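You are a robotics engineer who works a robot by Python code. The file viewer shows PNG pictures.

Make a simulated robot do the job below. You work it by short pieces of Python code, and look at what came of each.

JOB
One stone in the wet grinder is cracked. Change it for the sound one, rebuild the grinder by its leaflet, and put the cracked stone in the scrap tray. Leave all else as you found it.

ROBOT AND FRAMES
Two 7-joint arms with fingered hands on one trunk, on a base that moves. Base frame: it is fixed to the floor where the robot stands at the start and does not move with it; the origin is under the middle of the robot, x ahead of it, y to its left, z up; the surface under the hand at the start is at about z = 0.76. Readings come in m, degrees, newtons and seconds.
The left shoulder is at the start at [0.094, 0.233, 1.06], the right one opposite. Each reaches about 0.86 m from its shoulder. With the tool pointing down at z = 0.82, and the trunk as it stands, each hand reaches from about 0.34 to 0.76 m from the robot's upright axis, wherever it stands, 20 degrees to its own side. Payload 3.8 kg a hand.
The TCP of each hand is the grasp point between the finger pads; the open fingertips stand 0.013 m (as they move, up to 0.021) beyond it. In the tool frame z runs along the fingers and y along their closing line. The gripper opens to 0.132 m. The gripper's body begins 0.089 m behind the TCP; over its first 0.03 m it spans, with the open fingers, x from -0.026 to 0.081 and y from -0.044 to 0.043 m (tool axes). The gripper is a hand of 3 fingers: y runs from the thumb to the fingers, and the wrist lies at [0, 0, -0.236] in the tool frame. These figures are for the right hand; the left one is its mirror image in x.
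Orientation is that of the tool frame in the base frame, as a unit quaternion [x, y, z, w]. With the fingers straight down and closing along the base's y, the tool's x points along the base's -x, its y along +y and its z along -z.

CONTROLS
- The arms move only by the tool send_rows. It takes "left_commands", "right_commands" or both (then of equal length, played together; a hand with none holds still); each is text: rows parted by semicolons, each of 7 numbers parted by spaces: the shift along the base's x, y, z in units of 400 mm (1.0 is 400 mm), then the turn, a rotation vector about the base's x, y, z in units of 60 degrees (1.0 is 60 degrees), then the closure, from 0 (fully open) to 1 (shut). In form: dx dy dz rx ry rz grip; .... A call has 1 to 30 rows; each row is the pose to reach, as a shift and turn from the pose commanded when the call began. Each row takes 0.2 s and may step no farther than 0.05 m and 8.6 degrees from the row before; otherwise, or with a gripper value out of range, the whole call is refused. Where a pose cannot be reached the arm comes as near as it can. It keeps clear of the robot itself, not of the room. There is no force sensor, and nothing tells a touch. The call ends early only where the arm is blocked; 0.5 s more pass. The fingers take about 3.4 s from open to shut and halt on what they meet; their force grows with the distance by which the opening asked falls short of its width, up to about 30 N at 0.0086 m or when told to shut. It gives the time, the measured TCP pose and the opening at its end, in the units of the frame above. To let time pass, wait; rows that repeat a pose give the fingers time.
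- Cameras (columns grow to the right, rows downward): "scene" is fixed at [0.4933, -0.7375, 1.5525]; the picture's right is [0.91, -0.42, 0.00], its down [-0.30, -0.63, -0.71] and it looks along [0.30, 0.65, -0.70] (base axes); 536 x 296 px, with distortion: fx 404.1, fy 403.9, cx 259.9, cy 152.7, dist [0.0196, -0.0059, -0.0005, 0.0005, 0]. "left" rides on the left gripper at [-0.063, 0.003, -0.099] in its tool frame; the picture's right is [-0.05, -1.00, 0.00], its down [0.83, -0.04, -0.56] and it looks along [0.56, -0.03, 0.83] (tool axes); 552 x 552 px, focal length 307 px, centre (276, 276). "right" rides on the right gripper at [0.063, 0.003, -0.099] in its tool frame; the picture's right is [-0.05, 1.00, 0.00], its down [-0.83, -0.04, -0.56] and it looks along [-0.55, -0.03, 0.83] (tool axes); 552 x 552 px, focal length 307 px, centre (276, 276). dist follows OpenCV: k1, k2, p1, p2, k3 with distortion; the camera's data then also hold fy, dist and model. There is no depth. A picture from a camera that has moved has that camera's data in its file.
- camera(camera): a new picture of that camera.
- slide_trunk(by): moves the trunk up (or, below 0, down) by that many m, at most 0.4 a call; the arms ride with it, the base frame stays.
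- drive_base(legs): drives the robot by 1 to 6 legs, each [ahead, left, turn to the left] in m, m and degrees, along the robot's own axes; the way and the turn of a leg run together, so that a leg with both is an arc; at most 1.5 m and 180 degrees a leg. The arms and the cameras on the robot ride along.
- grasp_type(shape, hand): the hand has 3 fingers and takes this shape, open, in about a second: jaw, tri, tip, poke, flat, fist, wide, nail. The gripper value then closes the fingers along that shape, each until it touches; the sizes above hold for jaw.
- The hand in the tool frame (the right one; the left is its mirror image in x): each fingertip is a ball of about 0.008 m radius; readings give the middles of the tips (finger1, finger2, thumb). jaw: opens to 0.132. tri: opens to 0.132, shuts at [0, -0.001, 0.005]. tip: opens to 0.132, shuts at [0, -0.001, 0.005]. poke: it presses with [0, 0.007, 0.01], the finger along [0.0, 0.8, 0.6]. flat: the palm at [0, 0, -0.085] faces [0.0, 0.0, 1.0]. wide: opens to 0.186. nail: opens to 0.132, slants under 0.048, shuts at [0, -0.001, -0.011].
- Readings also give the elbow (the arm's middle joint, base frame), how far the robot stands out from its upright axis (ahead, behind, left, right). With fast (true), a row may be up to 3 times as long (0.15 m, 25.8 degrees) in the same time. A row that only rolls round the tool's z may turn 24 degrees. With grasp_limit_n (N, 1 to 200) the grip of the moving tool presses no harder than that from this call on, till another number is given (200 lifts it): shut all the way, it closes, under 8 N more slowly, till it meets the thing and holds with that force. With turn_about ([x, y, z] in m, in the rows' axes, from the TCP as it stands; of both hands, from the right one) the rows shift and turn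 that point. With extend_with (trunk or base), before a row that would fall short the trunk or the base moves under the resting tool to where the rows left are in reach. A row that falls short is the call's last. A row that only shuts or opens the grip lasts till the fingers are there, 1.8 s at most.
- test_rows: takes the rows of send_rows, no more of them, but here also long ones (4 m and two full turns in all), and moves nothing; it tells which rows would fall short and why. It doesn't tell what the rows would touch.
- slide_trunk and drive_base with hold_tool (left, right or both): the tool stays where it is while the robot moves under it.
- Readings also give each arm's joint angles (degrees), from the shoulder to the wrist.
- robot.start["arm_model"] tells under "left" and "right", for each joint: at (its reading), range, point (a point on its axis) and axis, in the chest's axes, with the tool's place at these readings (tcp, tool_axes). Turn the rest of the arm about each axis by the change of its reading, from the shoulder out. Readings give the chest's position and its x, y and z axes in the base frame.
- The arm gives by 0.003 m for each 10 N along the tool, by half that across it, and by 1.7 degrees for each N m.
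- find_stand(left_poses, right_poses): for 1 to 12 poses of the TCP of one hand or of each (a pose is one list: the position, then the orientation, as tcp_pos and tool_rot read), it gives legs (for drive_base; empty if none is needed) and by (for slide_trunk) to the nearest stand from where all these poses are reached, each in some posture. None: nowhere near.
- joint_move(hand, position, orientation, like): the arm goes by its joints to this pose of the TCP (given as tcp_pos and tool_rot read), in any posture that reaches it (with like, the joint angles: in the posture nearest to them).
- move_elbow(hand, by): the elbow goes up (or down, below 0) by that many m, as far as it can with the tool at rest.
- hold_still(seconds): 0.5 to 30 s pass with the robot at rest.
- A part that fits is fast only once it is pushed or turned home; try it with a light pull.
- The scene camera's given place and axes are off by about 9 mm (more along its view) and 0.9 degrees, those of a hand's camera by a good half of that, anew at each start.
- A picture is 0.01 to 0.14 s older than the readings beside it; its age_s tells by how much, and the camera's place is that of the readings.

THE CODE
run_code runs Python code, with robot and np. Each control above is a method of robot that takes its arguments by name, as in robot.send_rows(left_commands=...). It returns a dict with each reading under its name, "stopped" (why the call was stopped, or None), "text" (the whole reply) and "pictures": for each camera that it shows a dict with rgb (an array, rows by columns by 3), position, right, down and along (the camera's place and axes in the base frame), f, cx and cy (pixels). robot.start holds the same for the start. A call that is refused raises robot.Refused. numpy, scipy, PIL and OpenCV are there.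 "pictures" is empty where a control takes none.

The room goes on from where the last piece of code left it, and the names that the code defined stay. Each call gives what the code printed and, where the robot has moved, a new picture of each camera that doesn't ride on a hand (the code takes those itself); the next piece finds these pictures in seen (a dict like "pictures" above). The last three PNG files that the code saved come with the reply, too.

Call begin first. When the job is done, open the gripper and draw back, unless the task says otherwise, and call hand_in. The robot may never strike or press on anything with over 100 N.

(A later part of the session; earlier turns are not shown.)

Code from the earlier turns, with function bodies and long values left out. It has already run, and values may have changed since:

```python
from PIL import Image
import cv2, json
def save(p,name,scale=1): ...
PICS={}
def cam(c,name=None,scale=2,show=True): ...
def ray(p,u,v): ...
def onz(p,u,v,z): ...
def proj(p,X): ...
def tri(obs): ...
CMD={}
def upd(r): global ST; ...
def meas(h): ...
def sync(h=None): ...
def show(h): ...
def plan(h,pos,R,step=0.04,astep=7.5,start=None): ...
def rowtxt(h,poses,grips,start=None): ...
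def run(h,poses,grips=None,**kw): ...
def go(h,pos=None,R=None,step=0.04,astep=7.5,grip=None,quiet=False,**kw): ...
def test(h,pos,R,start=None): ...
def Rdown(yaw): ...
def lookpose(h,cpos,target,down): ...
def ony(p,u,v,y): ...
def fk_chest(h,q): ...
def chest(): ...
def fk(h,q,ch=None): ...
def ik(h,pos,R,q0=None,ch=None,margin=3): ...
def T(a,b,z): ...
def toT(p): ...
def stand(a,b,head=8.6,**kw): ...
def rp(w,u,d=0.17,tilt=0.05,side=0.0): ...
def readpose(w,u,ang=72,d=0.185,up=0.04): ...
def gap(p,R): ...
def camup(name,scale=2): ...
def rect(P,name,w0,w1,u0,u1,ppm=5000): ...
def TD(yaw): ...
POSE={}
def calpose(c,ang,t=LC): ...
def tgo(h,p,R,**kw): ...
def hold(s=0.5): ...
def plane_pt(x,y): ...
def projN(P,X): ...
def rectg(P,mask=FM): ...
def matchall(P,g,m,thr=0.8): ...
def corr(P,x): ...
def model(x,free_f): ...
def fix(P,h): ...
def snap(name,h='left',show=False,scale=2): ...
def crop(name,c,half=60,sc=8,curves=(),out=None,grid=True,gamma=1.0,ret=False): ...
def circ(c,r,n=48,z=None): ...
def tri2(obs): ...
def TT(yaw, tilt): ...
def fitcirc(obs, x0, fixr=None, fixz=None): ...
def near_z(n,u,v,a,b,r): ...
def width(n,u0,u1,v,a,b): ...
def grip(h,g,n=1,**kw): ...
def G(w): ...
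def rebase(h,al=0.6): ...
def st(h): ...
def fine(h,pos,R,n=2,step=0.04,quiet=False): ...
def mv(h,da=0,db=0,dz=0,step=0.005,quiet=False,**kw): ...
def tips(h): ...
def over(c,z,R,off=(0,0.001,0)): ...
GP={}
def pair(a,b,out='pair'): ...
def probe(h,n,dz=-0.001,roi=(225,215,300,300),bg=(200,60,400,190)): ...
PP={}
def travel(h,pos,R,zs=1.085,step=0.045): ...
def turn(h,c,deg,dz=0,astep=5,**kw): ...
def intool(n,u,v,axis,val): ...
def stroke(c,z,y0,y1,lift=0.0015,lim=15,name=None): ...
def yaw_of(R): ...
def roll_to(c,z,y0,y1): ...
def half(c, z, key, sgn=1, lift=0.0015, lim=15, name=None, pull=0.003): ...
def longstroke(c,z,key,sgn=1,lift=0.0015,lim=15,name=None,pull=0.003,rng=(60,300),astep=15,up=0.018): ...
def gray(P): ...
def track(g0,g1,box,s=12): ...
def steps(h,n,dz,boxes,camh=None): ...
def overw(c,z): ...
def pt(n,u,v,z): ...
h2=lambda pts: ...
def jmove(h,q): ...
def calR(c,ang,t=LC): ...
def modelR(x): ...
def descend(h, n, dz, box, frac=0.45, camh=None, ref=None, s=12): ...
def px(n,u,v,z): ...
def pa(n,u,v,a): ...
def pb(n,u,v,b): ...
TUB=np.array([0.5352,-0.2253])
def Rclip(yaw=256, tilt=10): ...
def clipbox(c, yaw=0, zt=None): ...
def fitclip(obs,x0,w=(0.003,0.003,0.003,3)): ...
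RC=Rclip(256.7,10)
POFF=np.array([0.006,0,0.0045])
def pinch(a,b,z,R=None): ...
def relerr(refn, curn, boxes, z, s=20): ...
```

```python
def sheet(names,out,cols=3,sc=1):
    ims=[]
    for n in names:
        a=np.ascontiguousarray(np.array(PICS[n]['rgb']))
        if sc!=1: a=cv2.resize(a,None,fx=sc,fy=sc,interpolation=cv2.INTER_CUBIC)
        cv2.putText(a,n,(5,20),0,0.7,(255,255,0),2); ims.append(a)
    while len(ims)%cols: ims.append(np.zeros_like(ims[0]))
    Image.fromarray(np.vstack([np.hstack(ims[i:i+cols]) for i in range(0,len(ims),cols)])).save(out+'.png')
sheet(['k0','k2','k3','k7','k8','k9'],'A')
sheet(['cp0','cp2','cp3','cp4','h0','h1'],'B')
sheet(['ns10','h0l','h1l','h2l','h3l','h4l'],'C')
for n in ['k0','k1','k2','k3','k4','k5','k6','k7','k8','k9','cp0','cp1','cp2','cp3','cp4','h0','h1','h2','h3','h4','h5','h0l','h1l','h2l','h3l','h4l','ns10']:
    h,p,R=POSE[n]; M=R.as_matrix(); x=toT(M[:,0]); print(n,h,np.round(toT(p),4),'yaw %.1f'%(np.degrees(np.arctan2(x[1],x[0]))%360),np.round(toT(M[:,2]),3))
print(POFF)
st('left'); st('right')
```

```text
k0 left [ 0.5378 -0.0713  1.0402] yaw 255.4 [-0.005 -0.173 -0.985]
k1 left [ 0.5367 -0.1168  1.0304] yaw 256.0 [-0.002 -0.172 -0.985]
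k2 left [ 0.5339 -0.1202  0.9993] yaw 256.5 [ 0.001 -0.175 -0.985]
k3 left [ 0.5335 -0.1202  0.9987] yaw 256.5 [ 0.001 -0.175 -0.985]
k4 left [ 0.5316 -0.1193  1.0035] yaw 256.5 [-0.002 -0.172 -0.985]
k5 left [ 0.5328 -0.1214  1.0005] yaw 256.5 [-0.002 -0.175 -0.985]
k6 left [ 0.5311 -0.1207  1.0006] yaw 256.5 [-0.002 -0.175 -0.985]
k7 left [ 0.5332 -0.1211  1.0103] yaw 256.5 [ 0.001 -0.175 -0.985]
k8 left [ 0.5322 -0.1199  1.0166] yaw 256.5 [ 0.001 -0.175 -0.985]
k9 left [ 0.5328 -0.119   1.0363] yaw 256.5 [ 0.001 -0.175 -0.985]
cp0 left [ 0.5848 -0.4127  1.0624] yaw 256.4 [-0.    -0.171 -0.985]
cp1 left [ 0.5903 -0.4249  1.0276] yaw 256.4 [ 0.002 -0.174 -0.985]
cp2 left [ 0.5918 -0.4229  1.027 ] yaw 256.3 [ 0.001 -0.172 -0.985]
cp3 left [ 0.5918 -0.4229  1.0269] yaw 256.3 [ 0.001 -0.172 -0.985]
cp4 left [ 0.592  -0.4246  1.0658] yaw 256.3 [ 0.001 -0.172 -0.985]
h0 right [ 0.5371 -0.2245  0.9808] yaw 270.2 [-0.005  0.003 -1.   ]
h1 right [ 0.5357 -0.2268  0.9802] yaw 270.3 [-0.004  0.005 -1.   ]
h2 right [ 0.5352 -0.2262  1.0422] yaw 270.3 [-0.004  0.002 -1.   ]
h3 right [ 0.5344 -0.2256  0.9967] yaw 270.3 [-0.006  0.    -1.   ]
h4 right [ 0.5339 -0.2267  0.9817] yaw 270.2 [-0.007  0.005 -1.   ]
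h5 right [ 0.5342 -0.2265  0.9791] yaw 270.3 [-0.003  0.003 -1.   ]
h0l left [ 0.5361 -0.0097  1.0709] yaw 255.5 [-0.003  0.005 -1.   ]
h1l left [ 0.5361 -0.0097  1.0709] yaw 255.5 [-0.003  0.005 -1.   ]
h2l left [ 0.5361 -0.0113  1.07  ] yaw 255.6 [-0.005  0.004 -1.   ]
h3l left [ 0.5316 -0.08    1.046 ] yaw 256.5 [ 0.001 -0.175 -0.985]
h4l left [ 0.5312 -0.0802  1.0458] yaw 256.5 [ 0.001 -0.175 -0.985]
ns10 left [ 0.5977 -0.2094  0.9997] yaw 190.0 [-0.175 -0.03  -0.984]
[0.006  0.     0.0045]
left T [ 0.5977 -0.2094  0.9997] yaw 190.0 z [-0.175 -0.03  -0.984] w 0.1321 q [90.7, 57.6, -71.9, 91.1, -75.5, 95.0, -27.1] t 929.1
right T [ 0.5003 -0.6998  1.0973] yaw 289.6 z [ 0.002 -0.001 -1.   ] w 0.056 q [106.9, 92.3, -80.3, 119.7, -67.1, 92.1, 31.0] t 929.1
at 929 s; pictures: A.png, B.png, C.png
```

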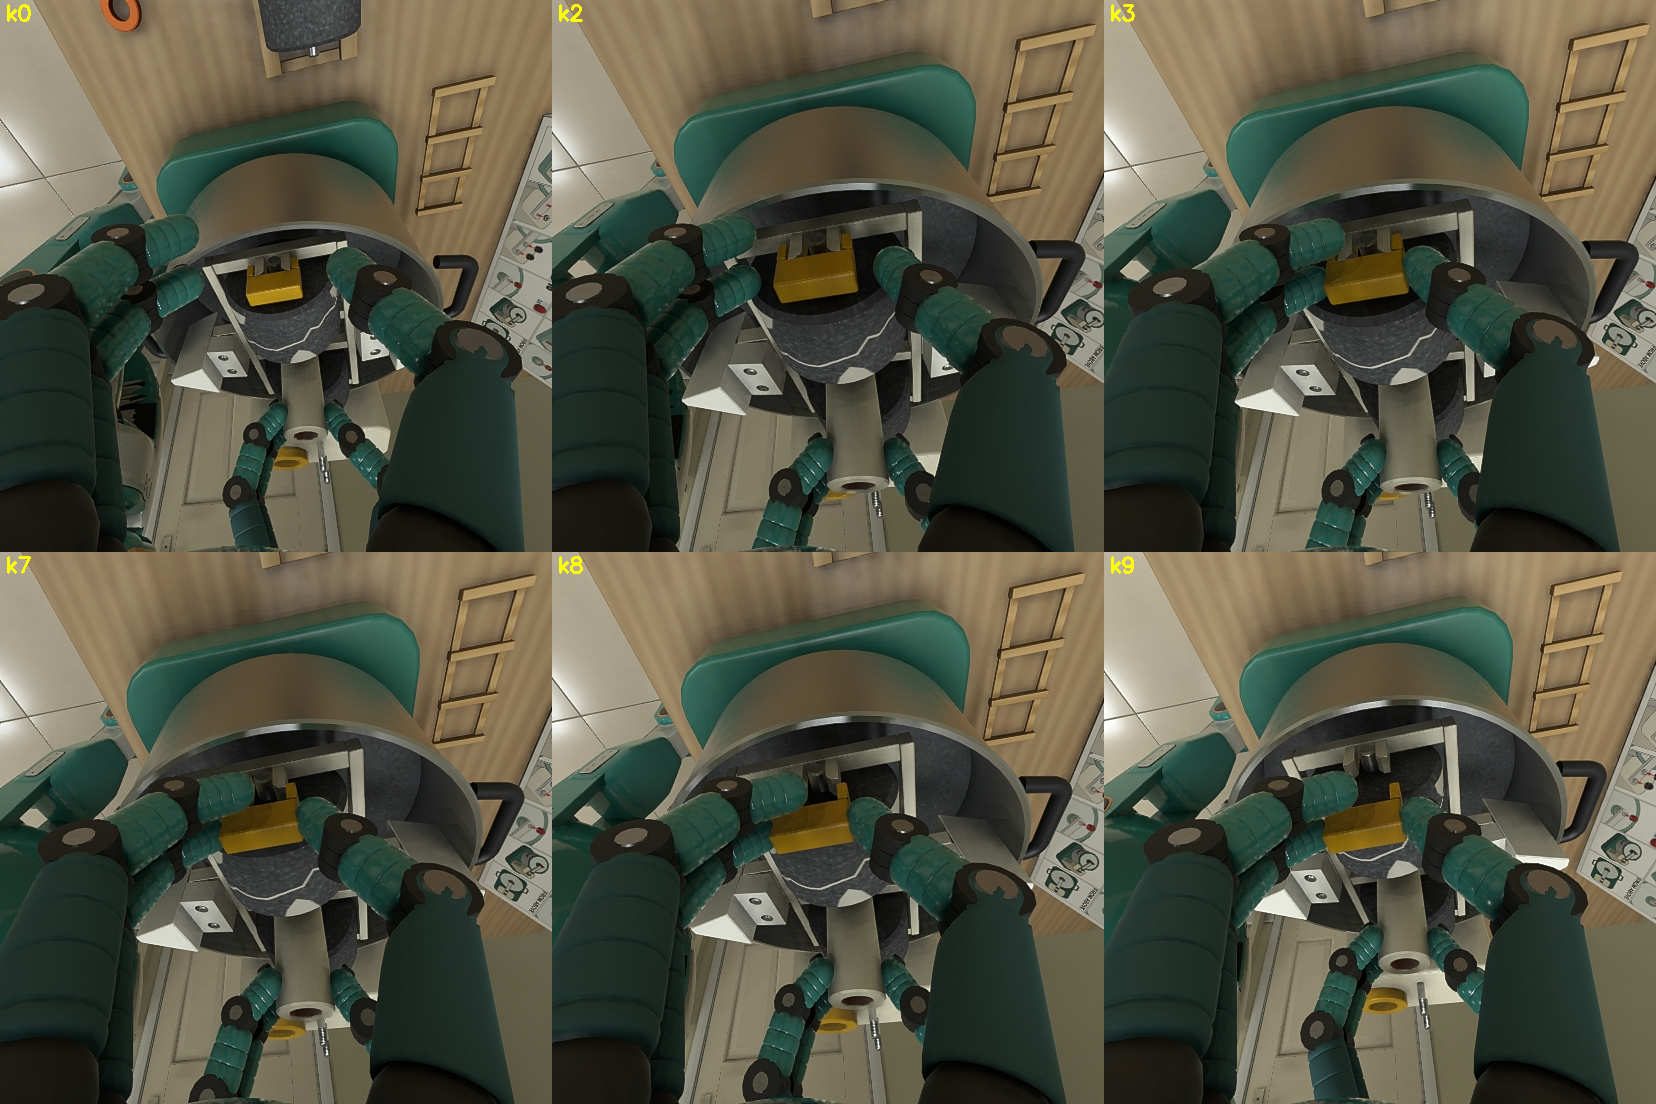

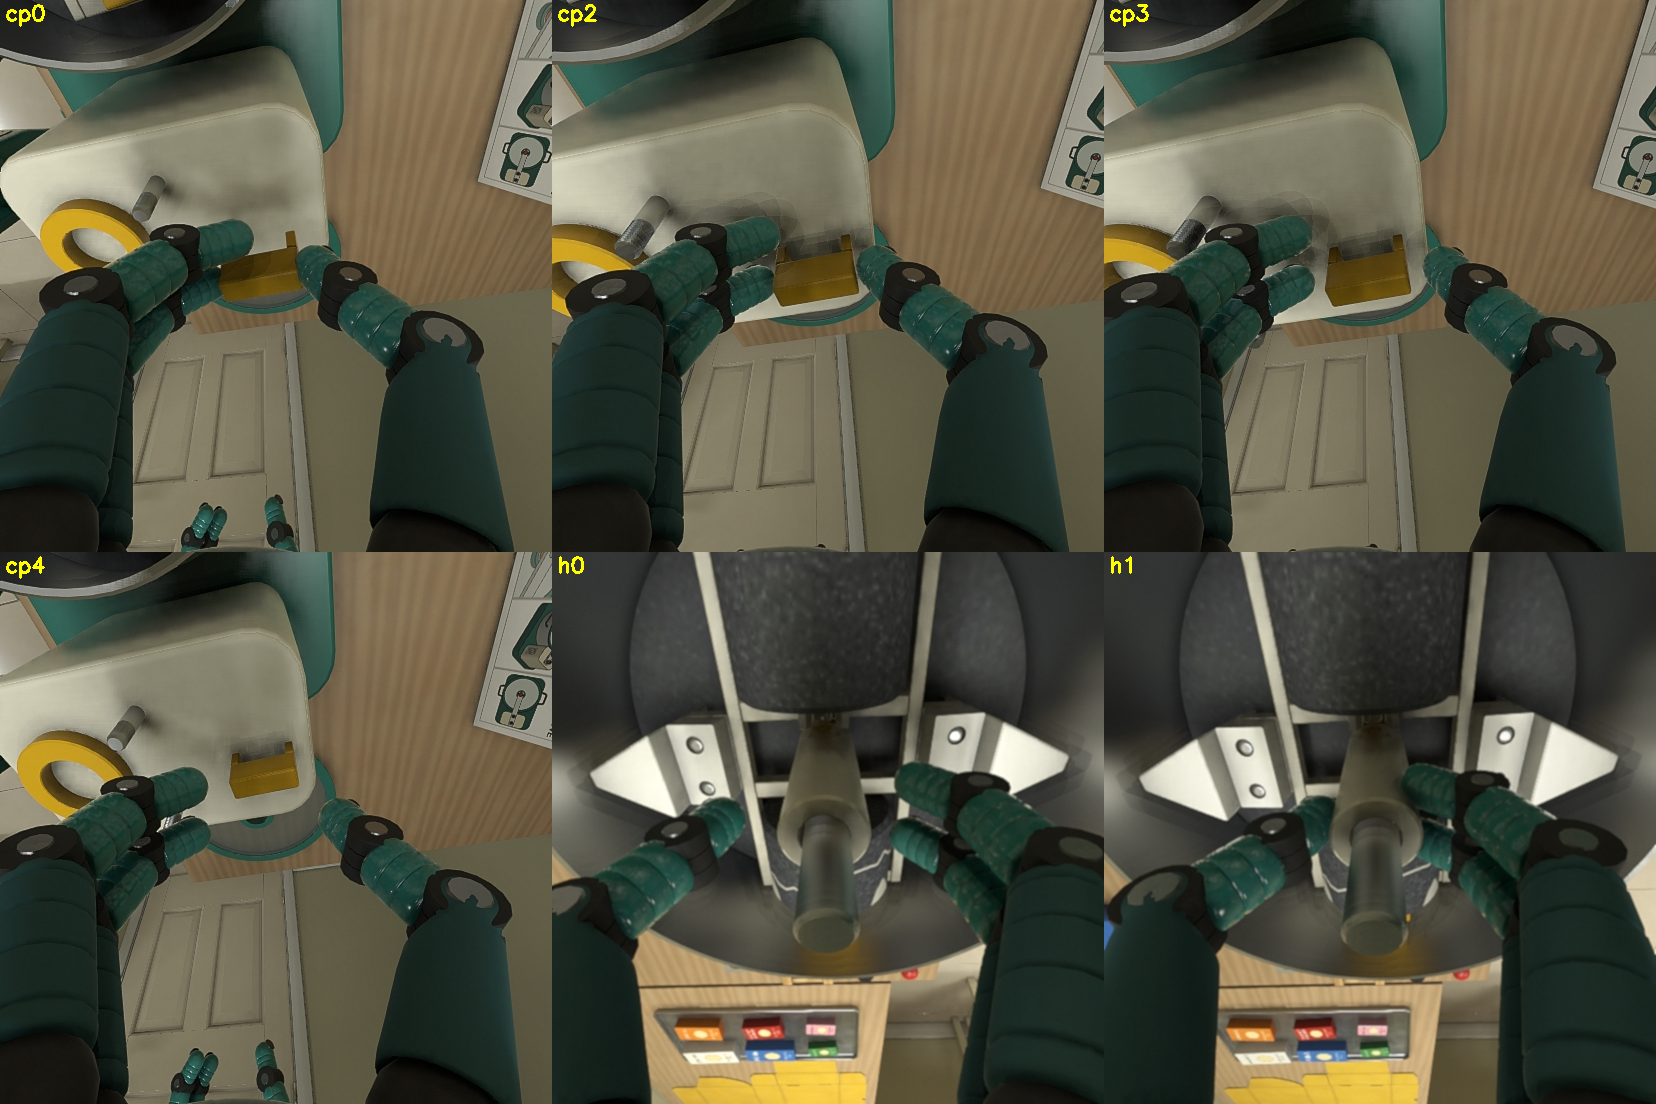

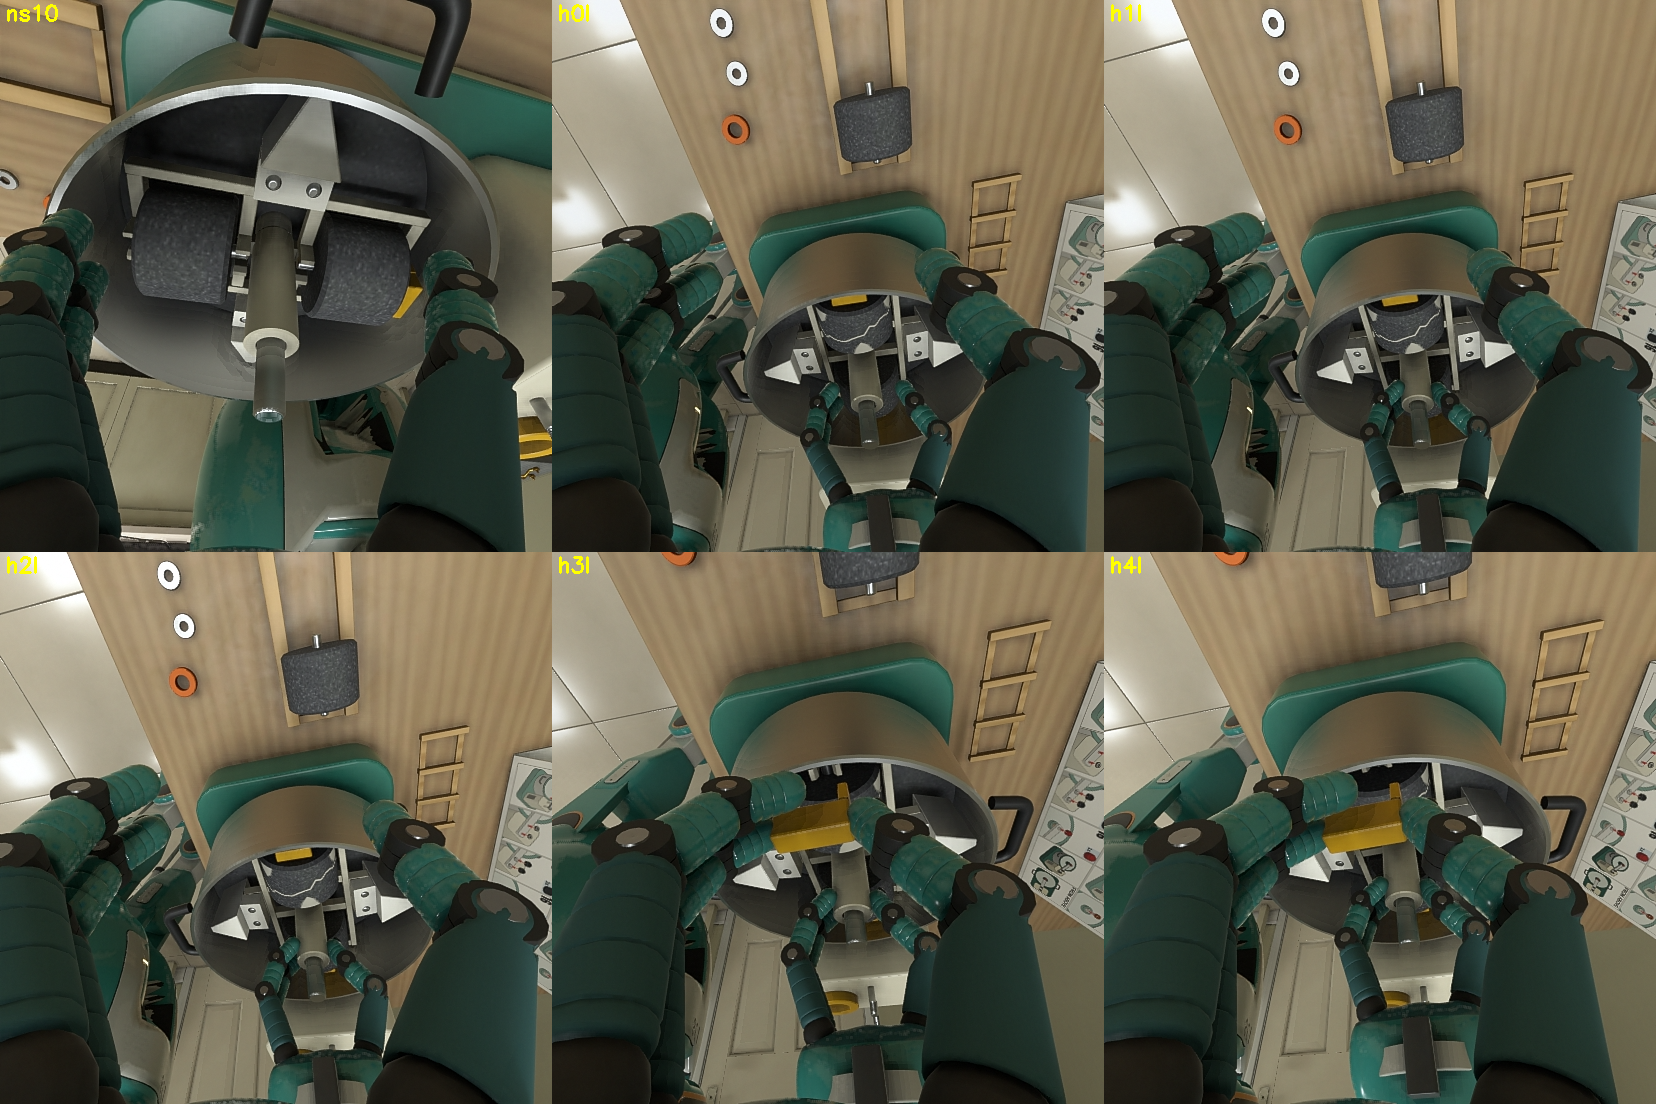

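```python
h='left'
mv(h,dz=0.09,step=0.03)
grip(h,G(0.05),1)
p=PP['clip'][1][0]
travel(h,p+[0,0,0.04],RC,zs=1.09)
fine(h,p+[0,0,0.039],RC)
snap('cq0')
sheet(['cp4','cq0'],'A',cols=2,sc=1.5)
print(np.round(toT(POSE['cp4'][1]),4))
relerr('cp4','cq0',[(225,200,305,250)],1.03)
```

```text
left T [ 0.6    -0.21    1.0891] yaw 190.0 z [-0.175 -0.03  -0.984] w 0.1321 q [98.5, 58.0, -68.2, 86.5, -69.9, 104.3, -27.2] t 930.3
left T [ 0.592  -0.4233  1.0663] yaw 256.4 z [ 0.003 -0.178 -0.984] w 0.0494 q [107.2, 38.1, -75.7, 87.8, -72.7, 81.9, 58.8] t 936.4
[ 0.592  -0.4246  1.0658]
  box [-2.45  2.58  0.97] [-1.5646 -1.5875]
shift mm [-1.5646 -1.5875] yaw 0 dz 0.5
at 936 s; pictures: scene, A.png
```

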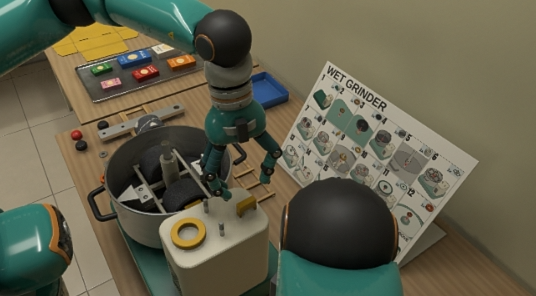

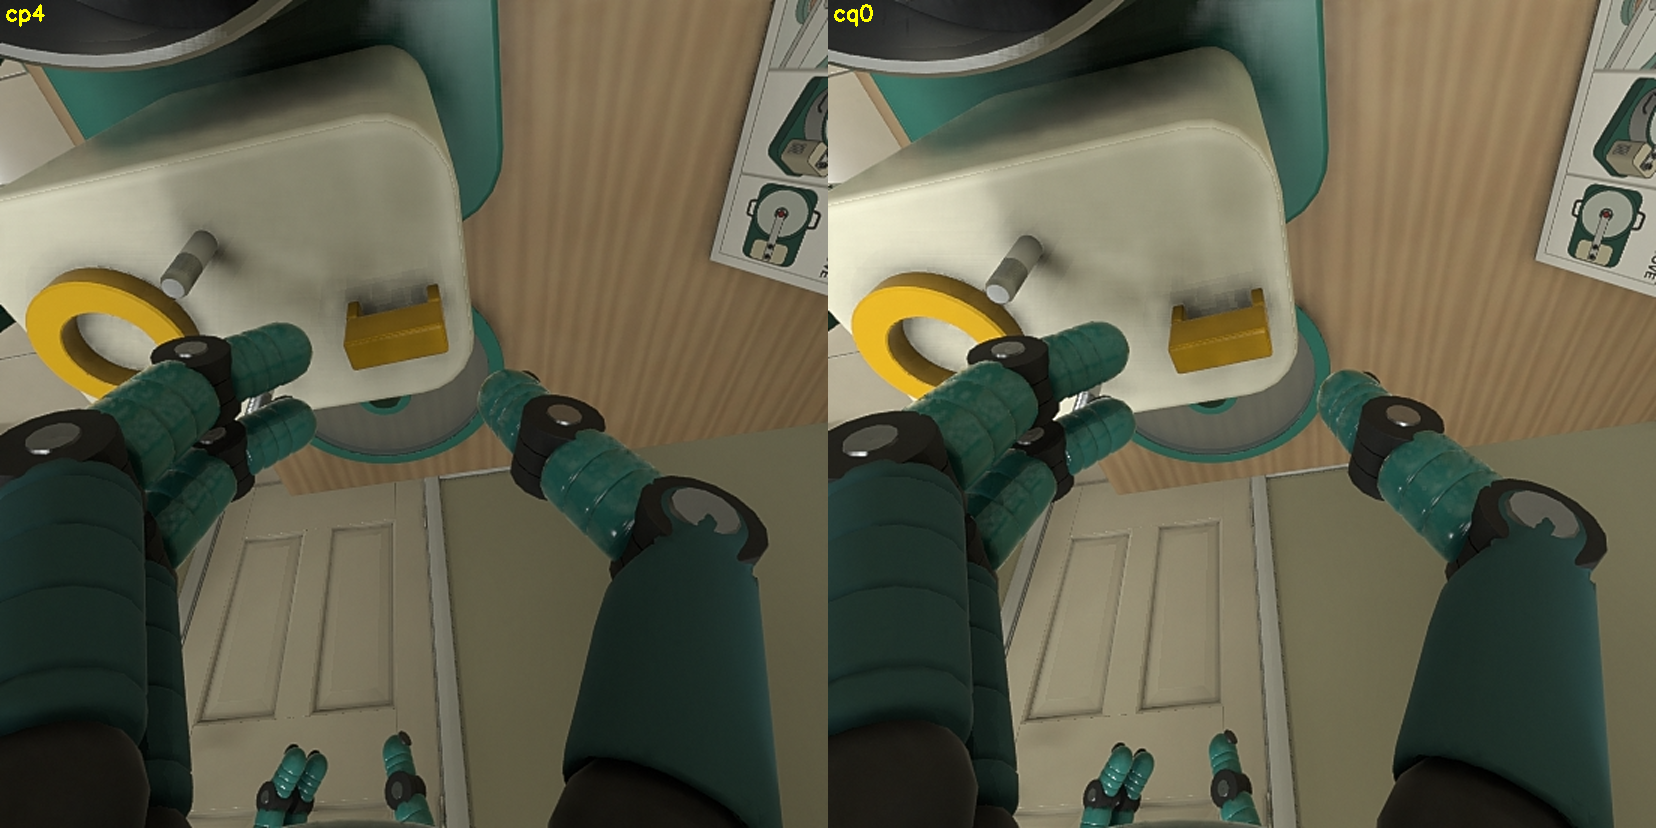

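```python
grip(h,G(0.044),1)
p=PP['clip'][1][0]+T(-0.001,0,0)
fine(h,p,RC,step=0.01)
snap('cq1')
a=crop('cp3',(265,270),70,6,ret=True); b=crop('cq1',(265,270),70,6,ret=True); pair(a,b,'A')
a=crop('k3',(265,270),70,6,ret=True); b=crop('k9',(265,270),70,6,ret=True); pair(a,b,'B')
relerr('cp3','cq1',[(228,250,300,305)],1.03)
print(track(gray(PICS['k3']),gray(PICS['cq1']),(235,262,298,305),15))
```

```text
left T [ 0.5902 -0.4233  1.0262] yaw 257.0 z [-0.003 -0.176 -0.984] w 0.0458 q [105.1, 37.6, -79.1, 89.7, -74.7, 77.7, 60.0] t 939.6
  box [1.07 0.94 0.98] [0.4381 0.0854]
shift mm [0.4381 0.0854] yaw 0 dz -0.7
[ 6.28 12.35  0.47]
at 940 s; pictures: scene, A.png, B.png
```

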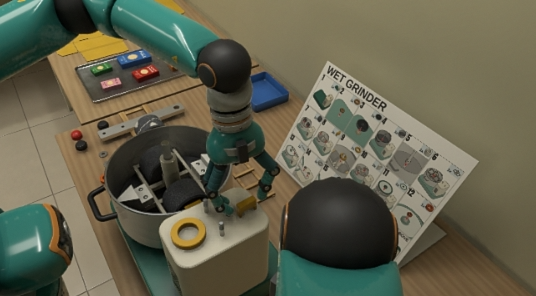

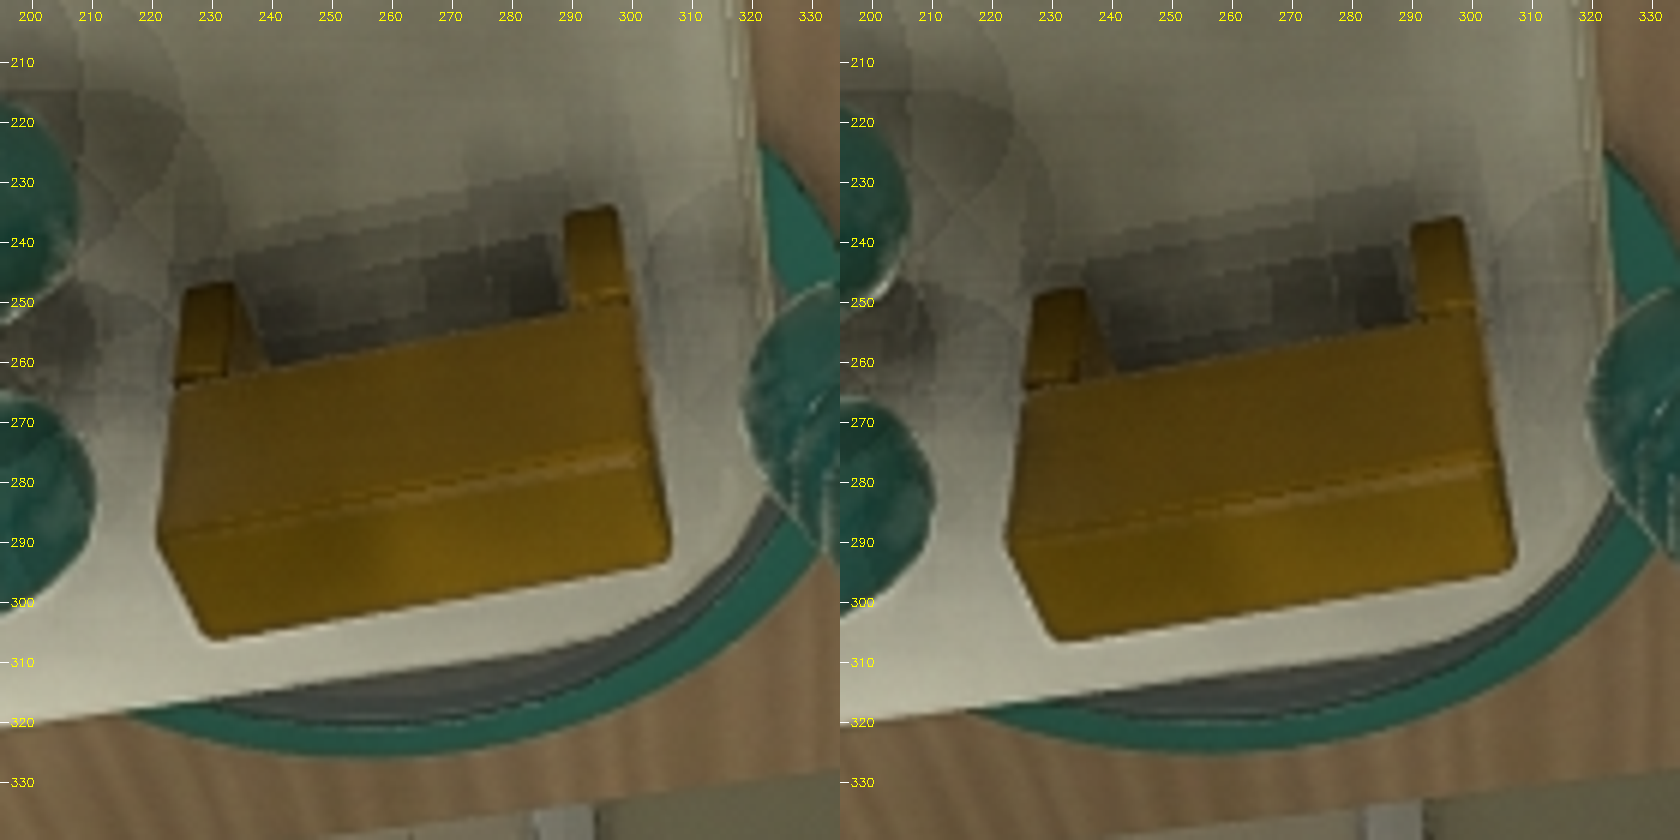

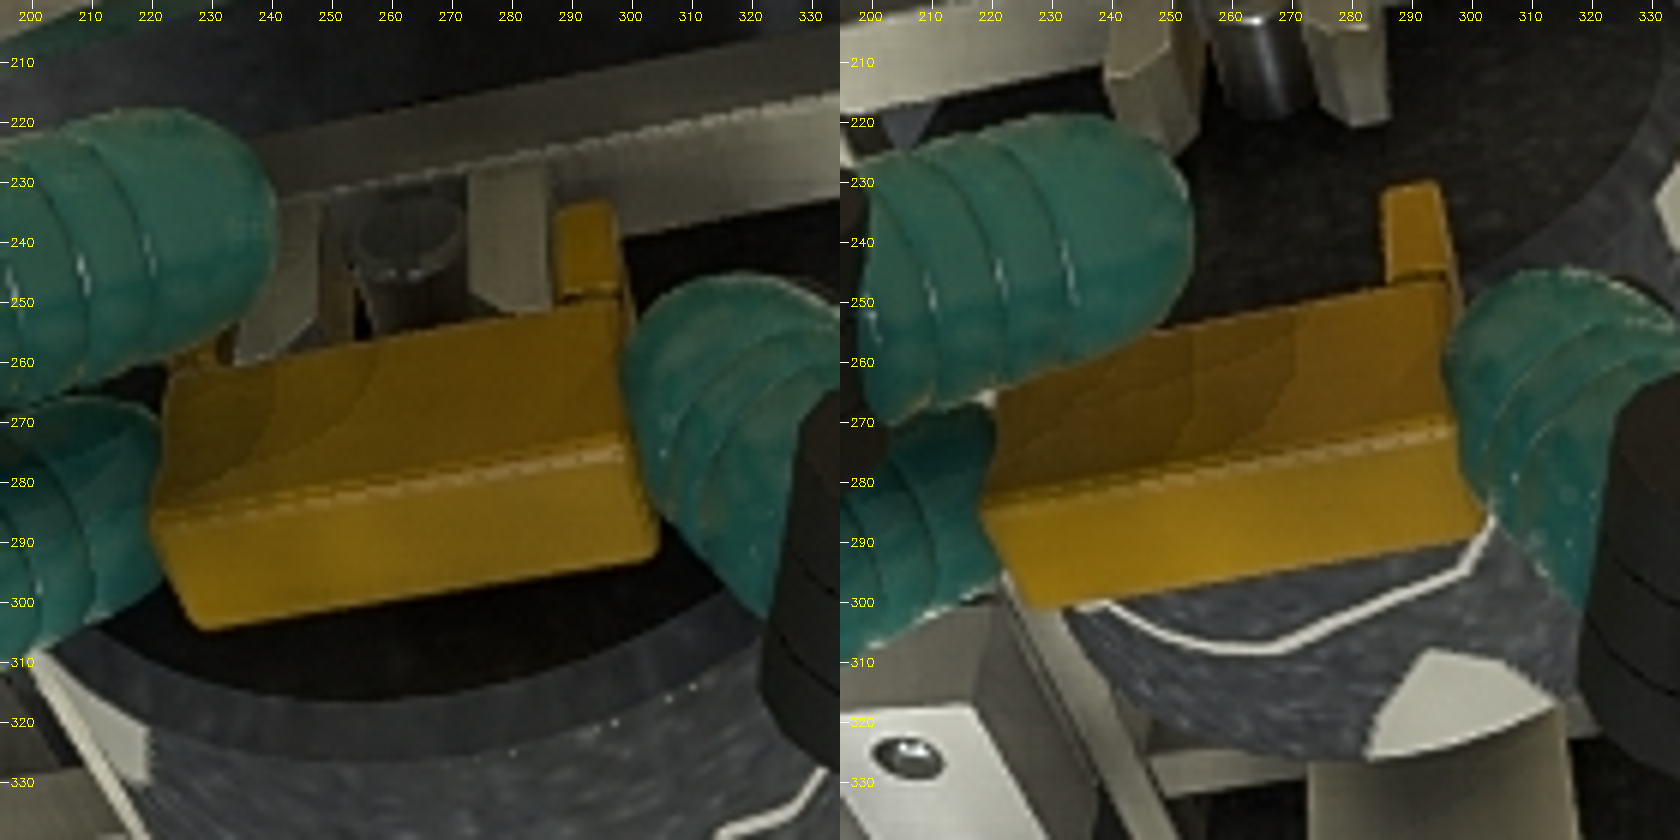

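```python
mv(h,dz=0.0007,da=0.0003)
for w in (0.036,0.030,0.025):
    print(grip(h,G(w),2,grasp_limit_n=14)[0])
snap('cq2')
mv(h,dz=0.008,step=0.004)
snap('cq3')
a=crop('cq2',(265,270),70,6,ret=True); b=crop('cq3',(265,270),70,6,ret=True); pair(a,b,'A')
```

```text
left T [ 0.5906 -0.4224  1.0277] yaw 257.0 z [-0.003 -0.173 -0.985] w 0.0458 q [105.1, 37.6, -79.0, 89.7, -74.6, 77.8, 60.0] t 939.9
0.0365
0.0288
0.0265
left T [ 0.5909 -0.4225  1.0354] yaw 257.0 z [-0.003 -0.173 -0.985] w 0.0268 q [105.7, 37.7, -78.6, 89.2, -74.0, 78.5, 59.8] t 944.6
at 945 s; pictures: scene, A.png
```

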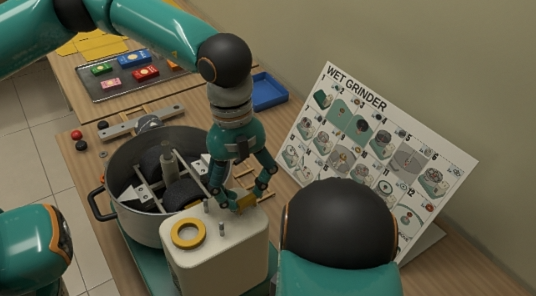

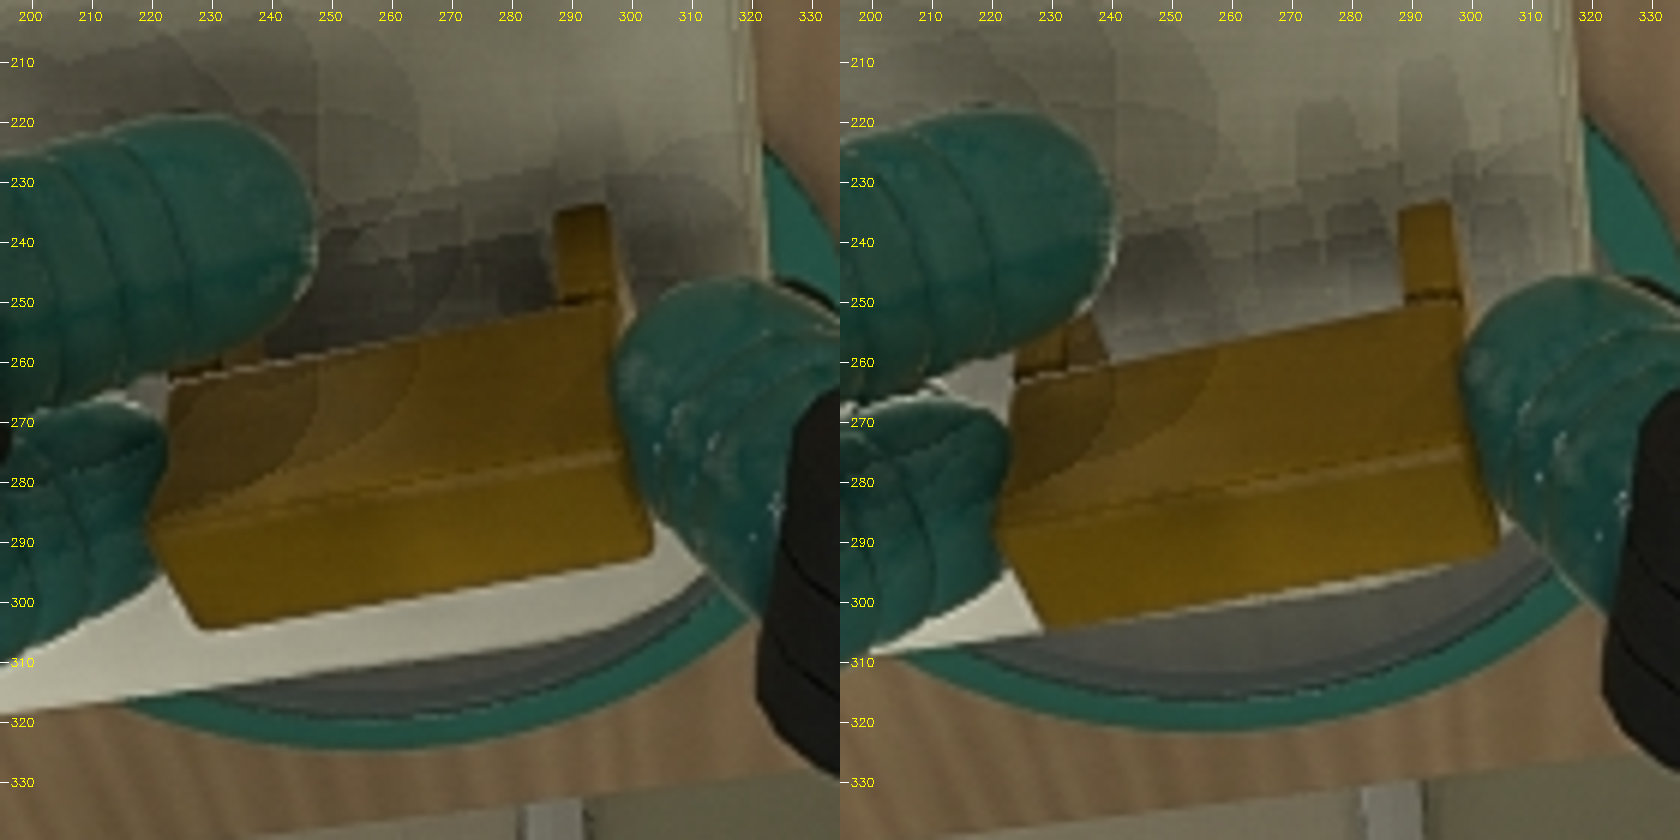

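```python
print(grip(h,G(0.022),2,grasp_limit_n=14)[0])
travel(h,T(0.533,-0.06,1.07),RC,zs=1.075,step=0.035); st(h)
snap('cq4')
r='right'; RT=TD(270)
t=test(r,over(TUB,1.10,RT,off=(0,0.0005,0)),RT); print(t[:100])
travel(r,T(0.5352,-0.2258,1.06),RT,zs=1.10); 
fine(r,T(0.5352,-0.2258,1.05),RT)
snap('hq0','right'); snap('hq0l')
sheet(['cq4','hq0','hq0l'],'A')
print(track(gray(PICS['cq3']),gray(PICS['hq0l']),(262,262,300,298),12))
```

```text
0.0247
left T [ 0.5332 -0.0599  1.0698] yaw 257.0 z [-0.003 -0.173 -0.985] w 0.025 q [89.7, 94.1, -70.9, 109.0, -65.3, 86.3, 22.6] t 949.4
every row is in reach
right fingertips at the last pose, as now bent (base frame): [[0.53, -0.16, 1.
right T [ 0.5346 -0.2253  1.0483] yaw 269.8 z [ 0.001 -0.002 -1.   ] w 0.056 q [120.6, 9.2, -85.1, 65.1, -65.7, 84.1, 78.8] t 954.0
[ 5.52 -3.28  0.54]
at 954 s; pictures: scene, A.png
```

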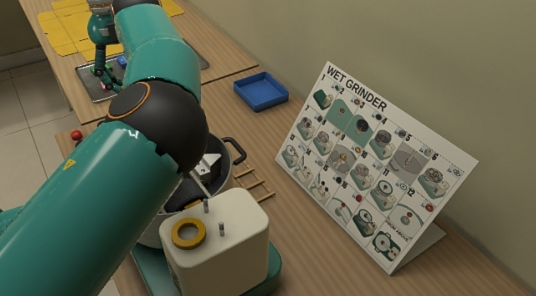

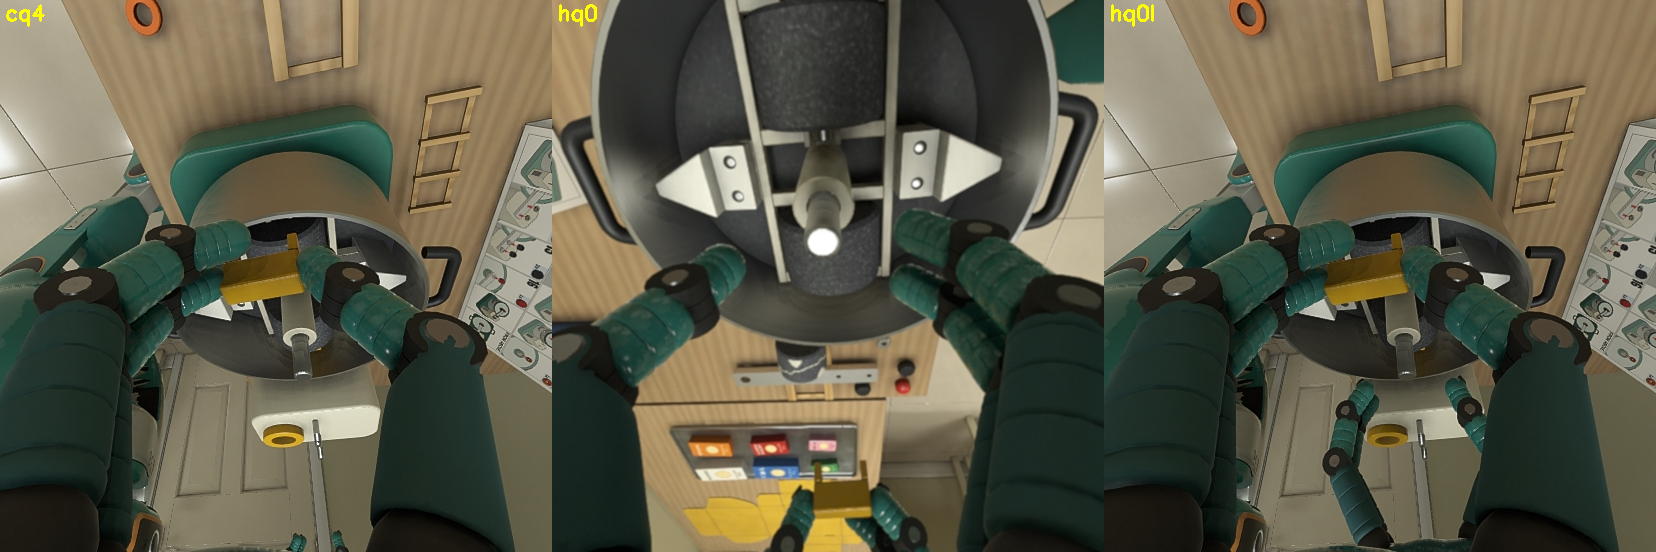

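```python
fine(r,T(0.5352,-0.2258,0.980),RT,step=0.015)
snap('hq1','right')
sheet(['h0','hq1'],'A',cols=2,sc=1.5)
relerr('h0','hq1',[(230,235,320,310)],0.99)
a=crop('cq3',(265,270),70,6,ret=True); snap('hq1l'); b=crop('hq1l',(265,270),70,6,ret=True); pair(a,b,'B')
```

```text
right T [ 0.5366 -0.2267  0.9807] yaw 270.3 z [-0.001  0.002 -1.   ] w 0.056 q [115.1, 7.2, -89.1, 67.3, -69.8, 77.9, 80.0] t 956.7
  box [-2.28 -2.39  0.93] [ 0.7051 -1.0343]
shift mm [ 0.7051 -1.0343] yaw 0 dz -0.1
at 957 s; pictures: scene, A.png, B.png
```

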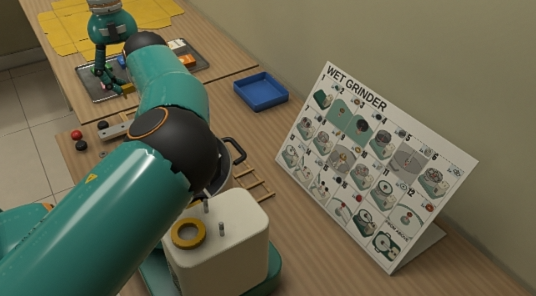

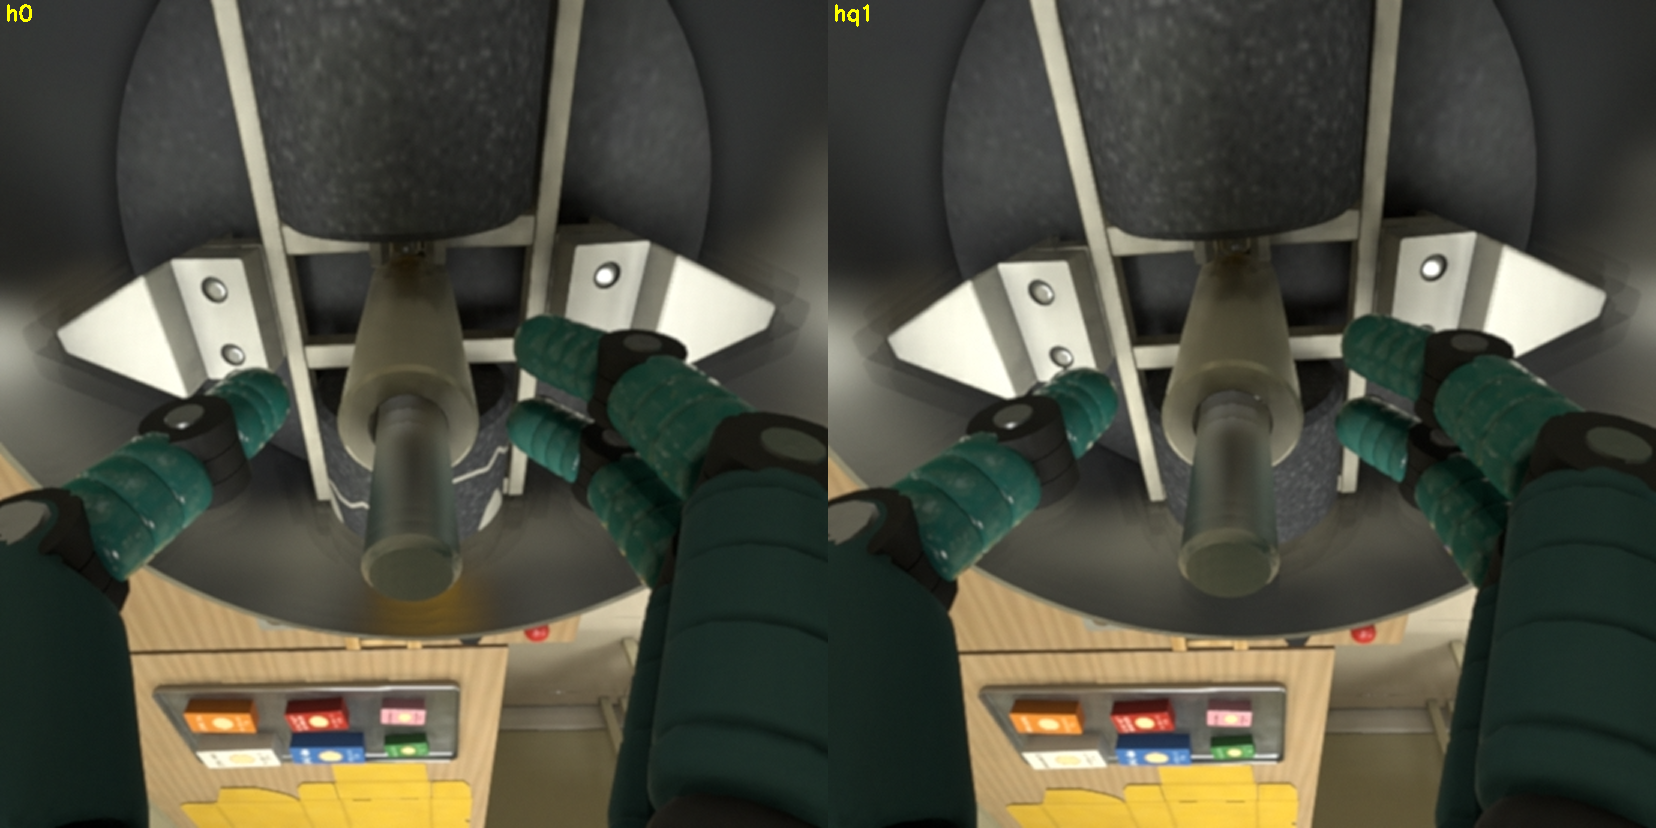

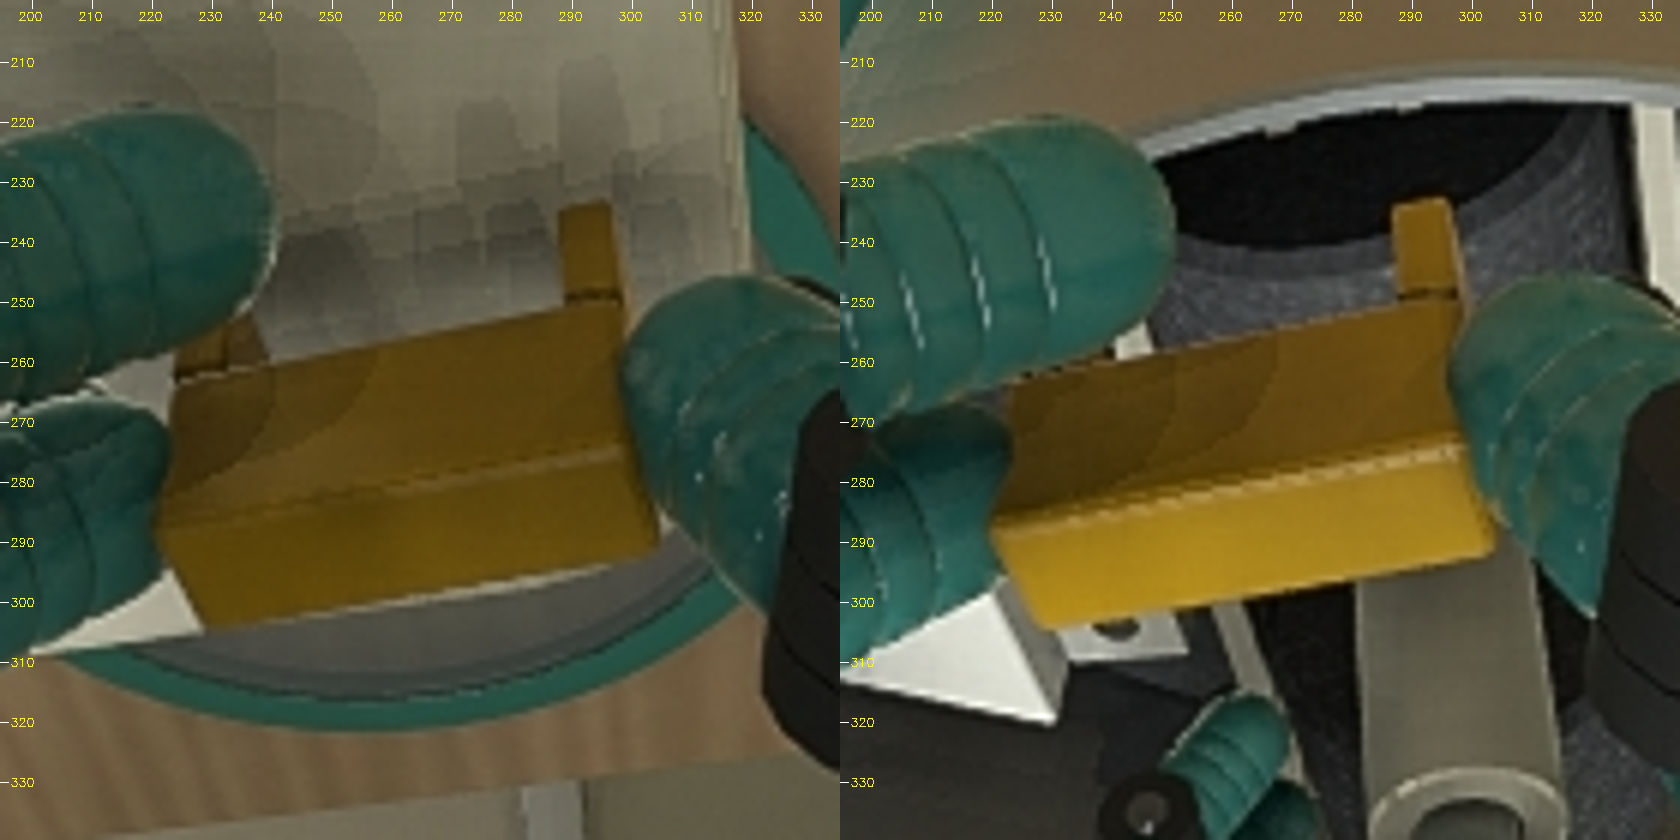

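```python
mv(r,db=-0.001,da=0.0003)
print(grip(r,1.0,2,grasp_limit_n=30)[0])
snap('hq2','right'); st(r)
relerr('h1','hq2',[(230,235,320,310)],0.99)
z0=CMD[r][0][2]
mv(r,dz=0.015,step=0.003)
snap('hq3','right'); print(track(gray(PICS['hq2']),gray(PICS['hq3']),(60,170,170,250),12))
sheet(['h1','hq2','hq3'],'A')
```

```text
right T [ 0.5351 -0.2268  0.9809] yaw 270.3 z [-0.001  0.002 -1.   ] w 0.056 q [115.1, 7.4, -89.1, 67.7, -69.8, 77.8, 80.1] t 957.3
0.0248
right T [ 0.5352 -0.2269  0.9804] yaw 270.3 z [-0.003  0.    -1.   ] w 0.0248 q [115.0, 7.4, -89.2, 67.6, -69.8, 77.8, 80.1] t 959.2
  box [-0.36  0.61  0.98] [0.1355 0.3647]
shift mm [0.1355 0.3647] yaw 0 dz 0.2
right T [ 0.5359 -0.2272  0.9912] yaw 270.3 z [-0.003 -0.003 -1.   ] w 0.0237 q [116.1, 7.8, -88.4, 67.5, -69.1, 79.0, 80.0] t 960.9
[1.05 0.8  1.  ]
at 961 s; pictures: scene, A.png
```

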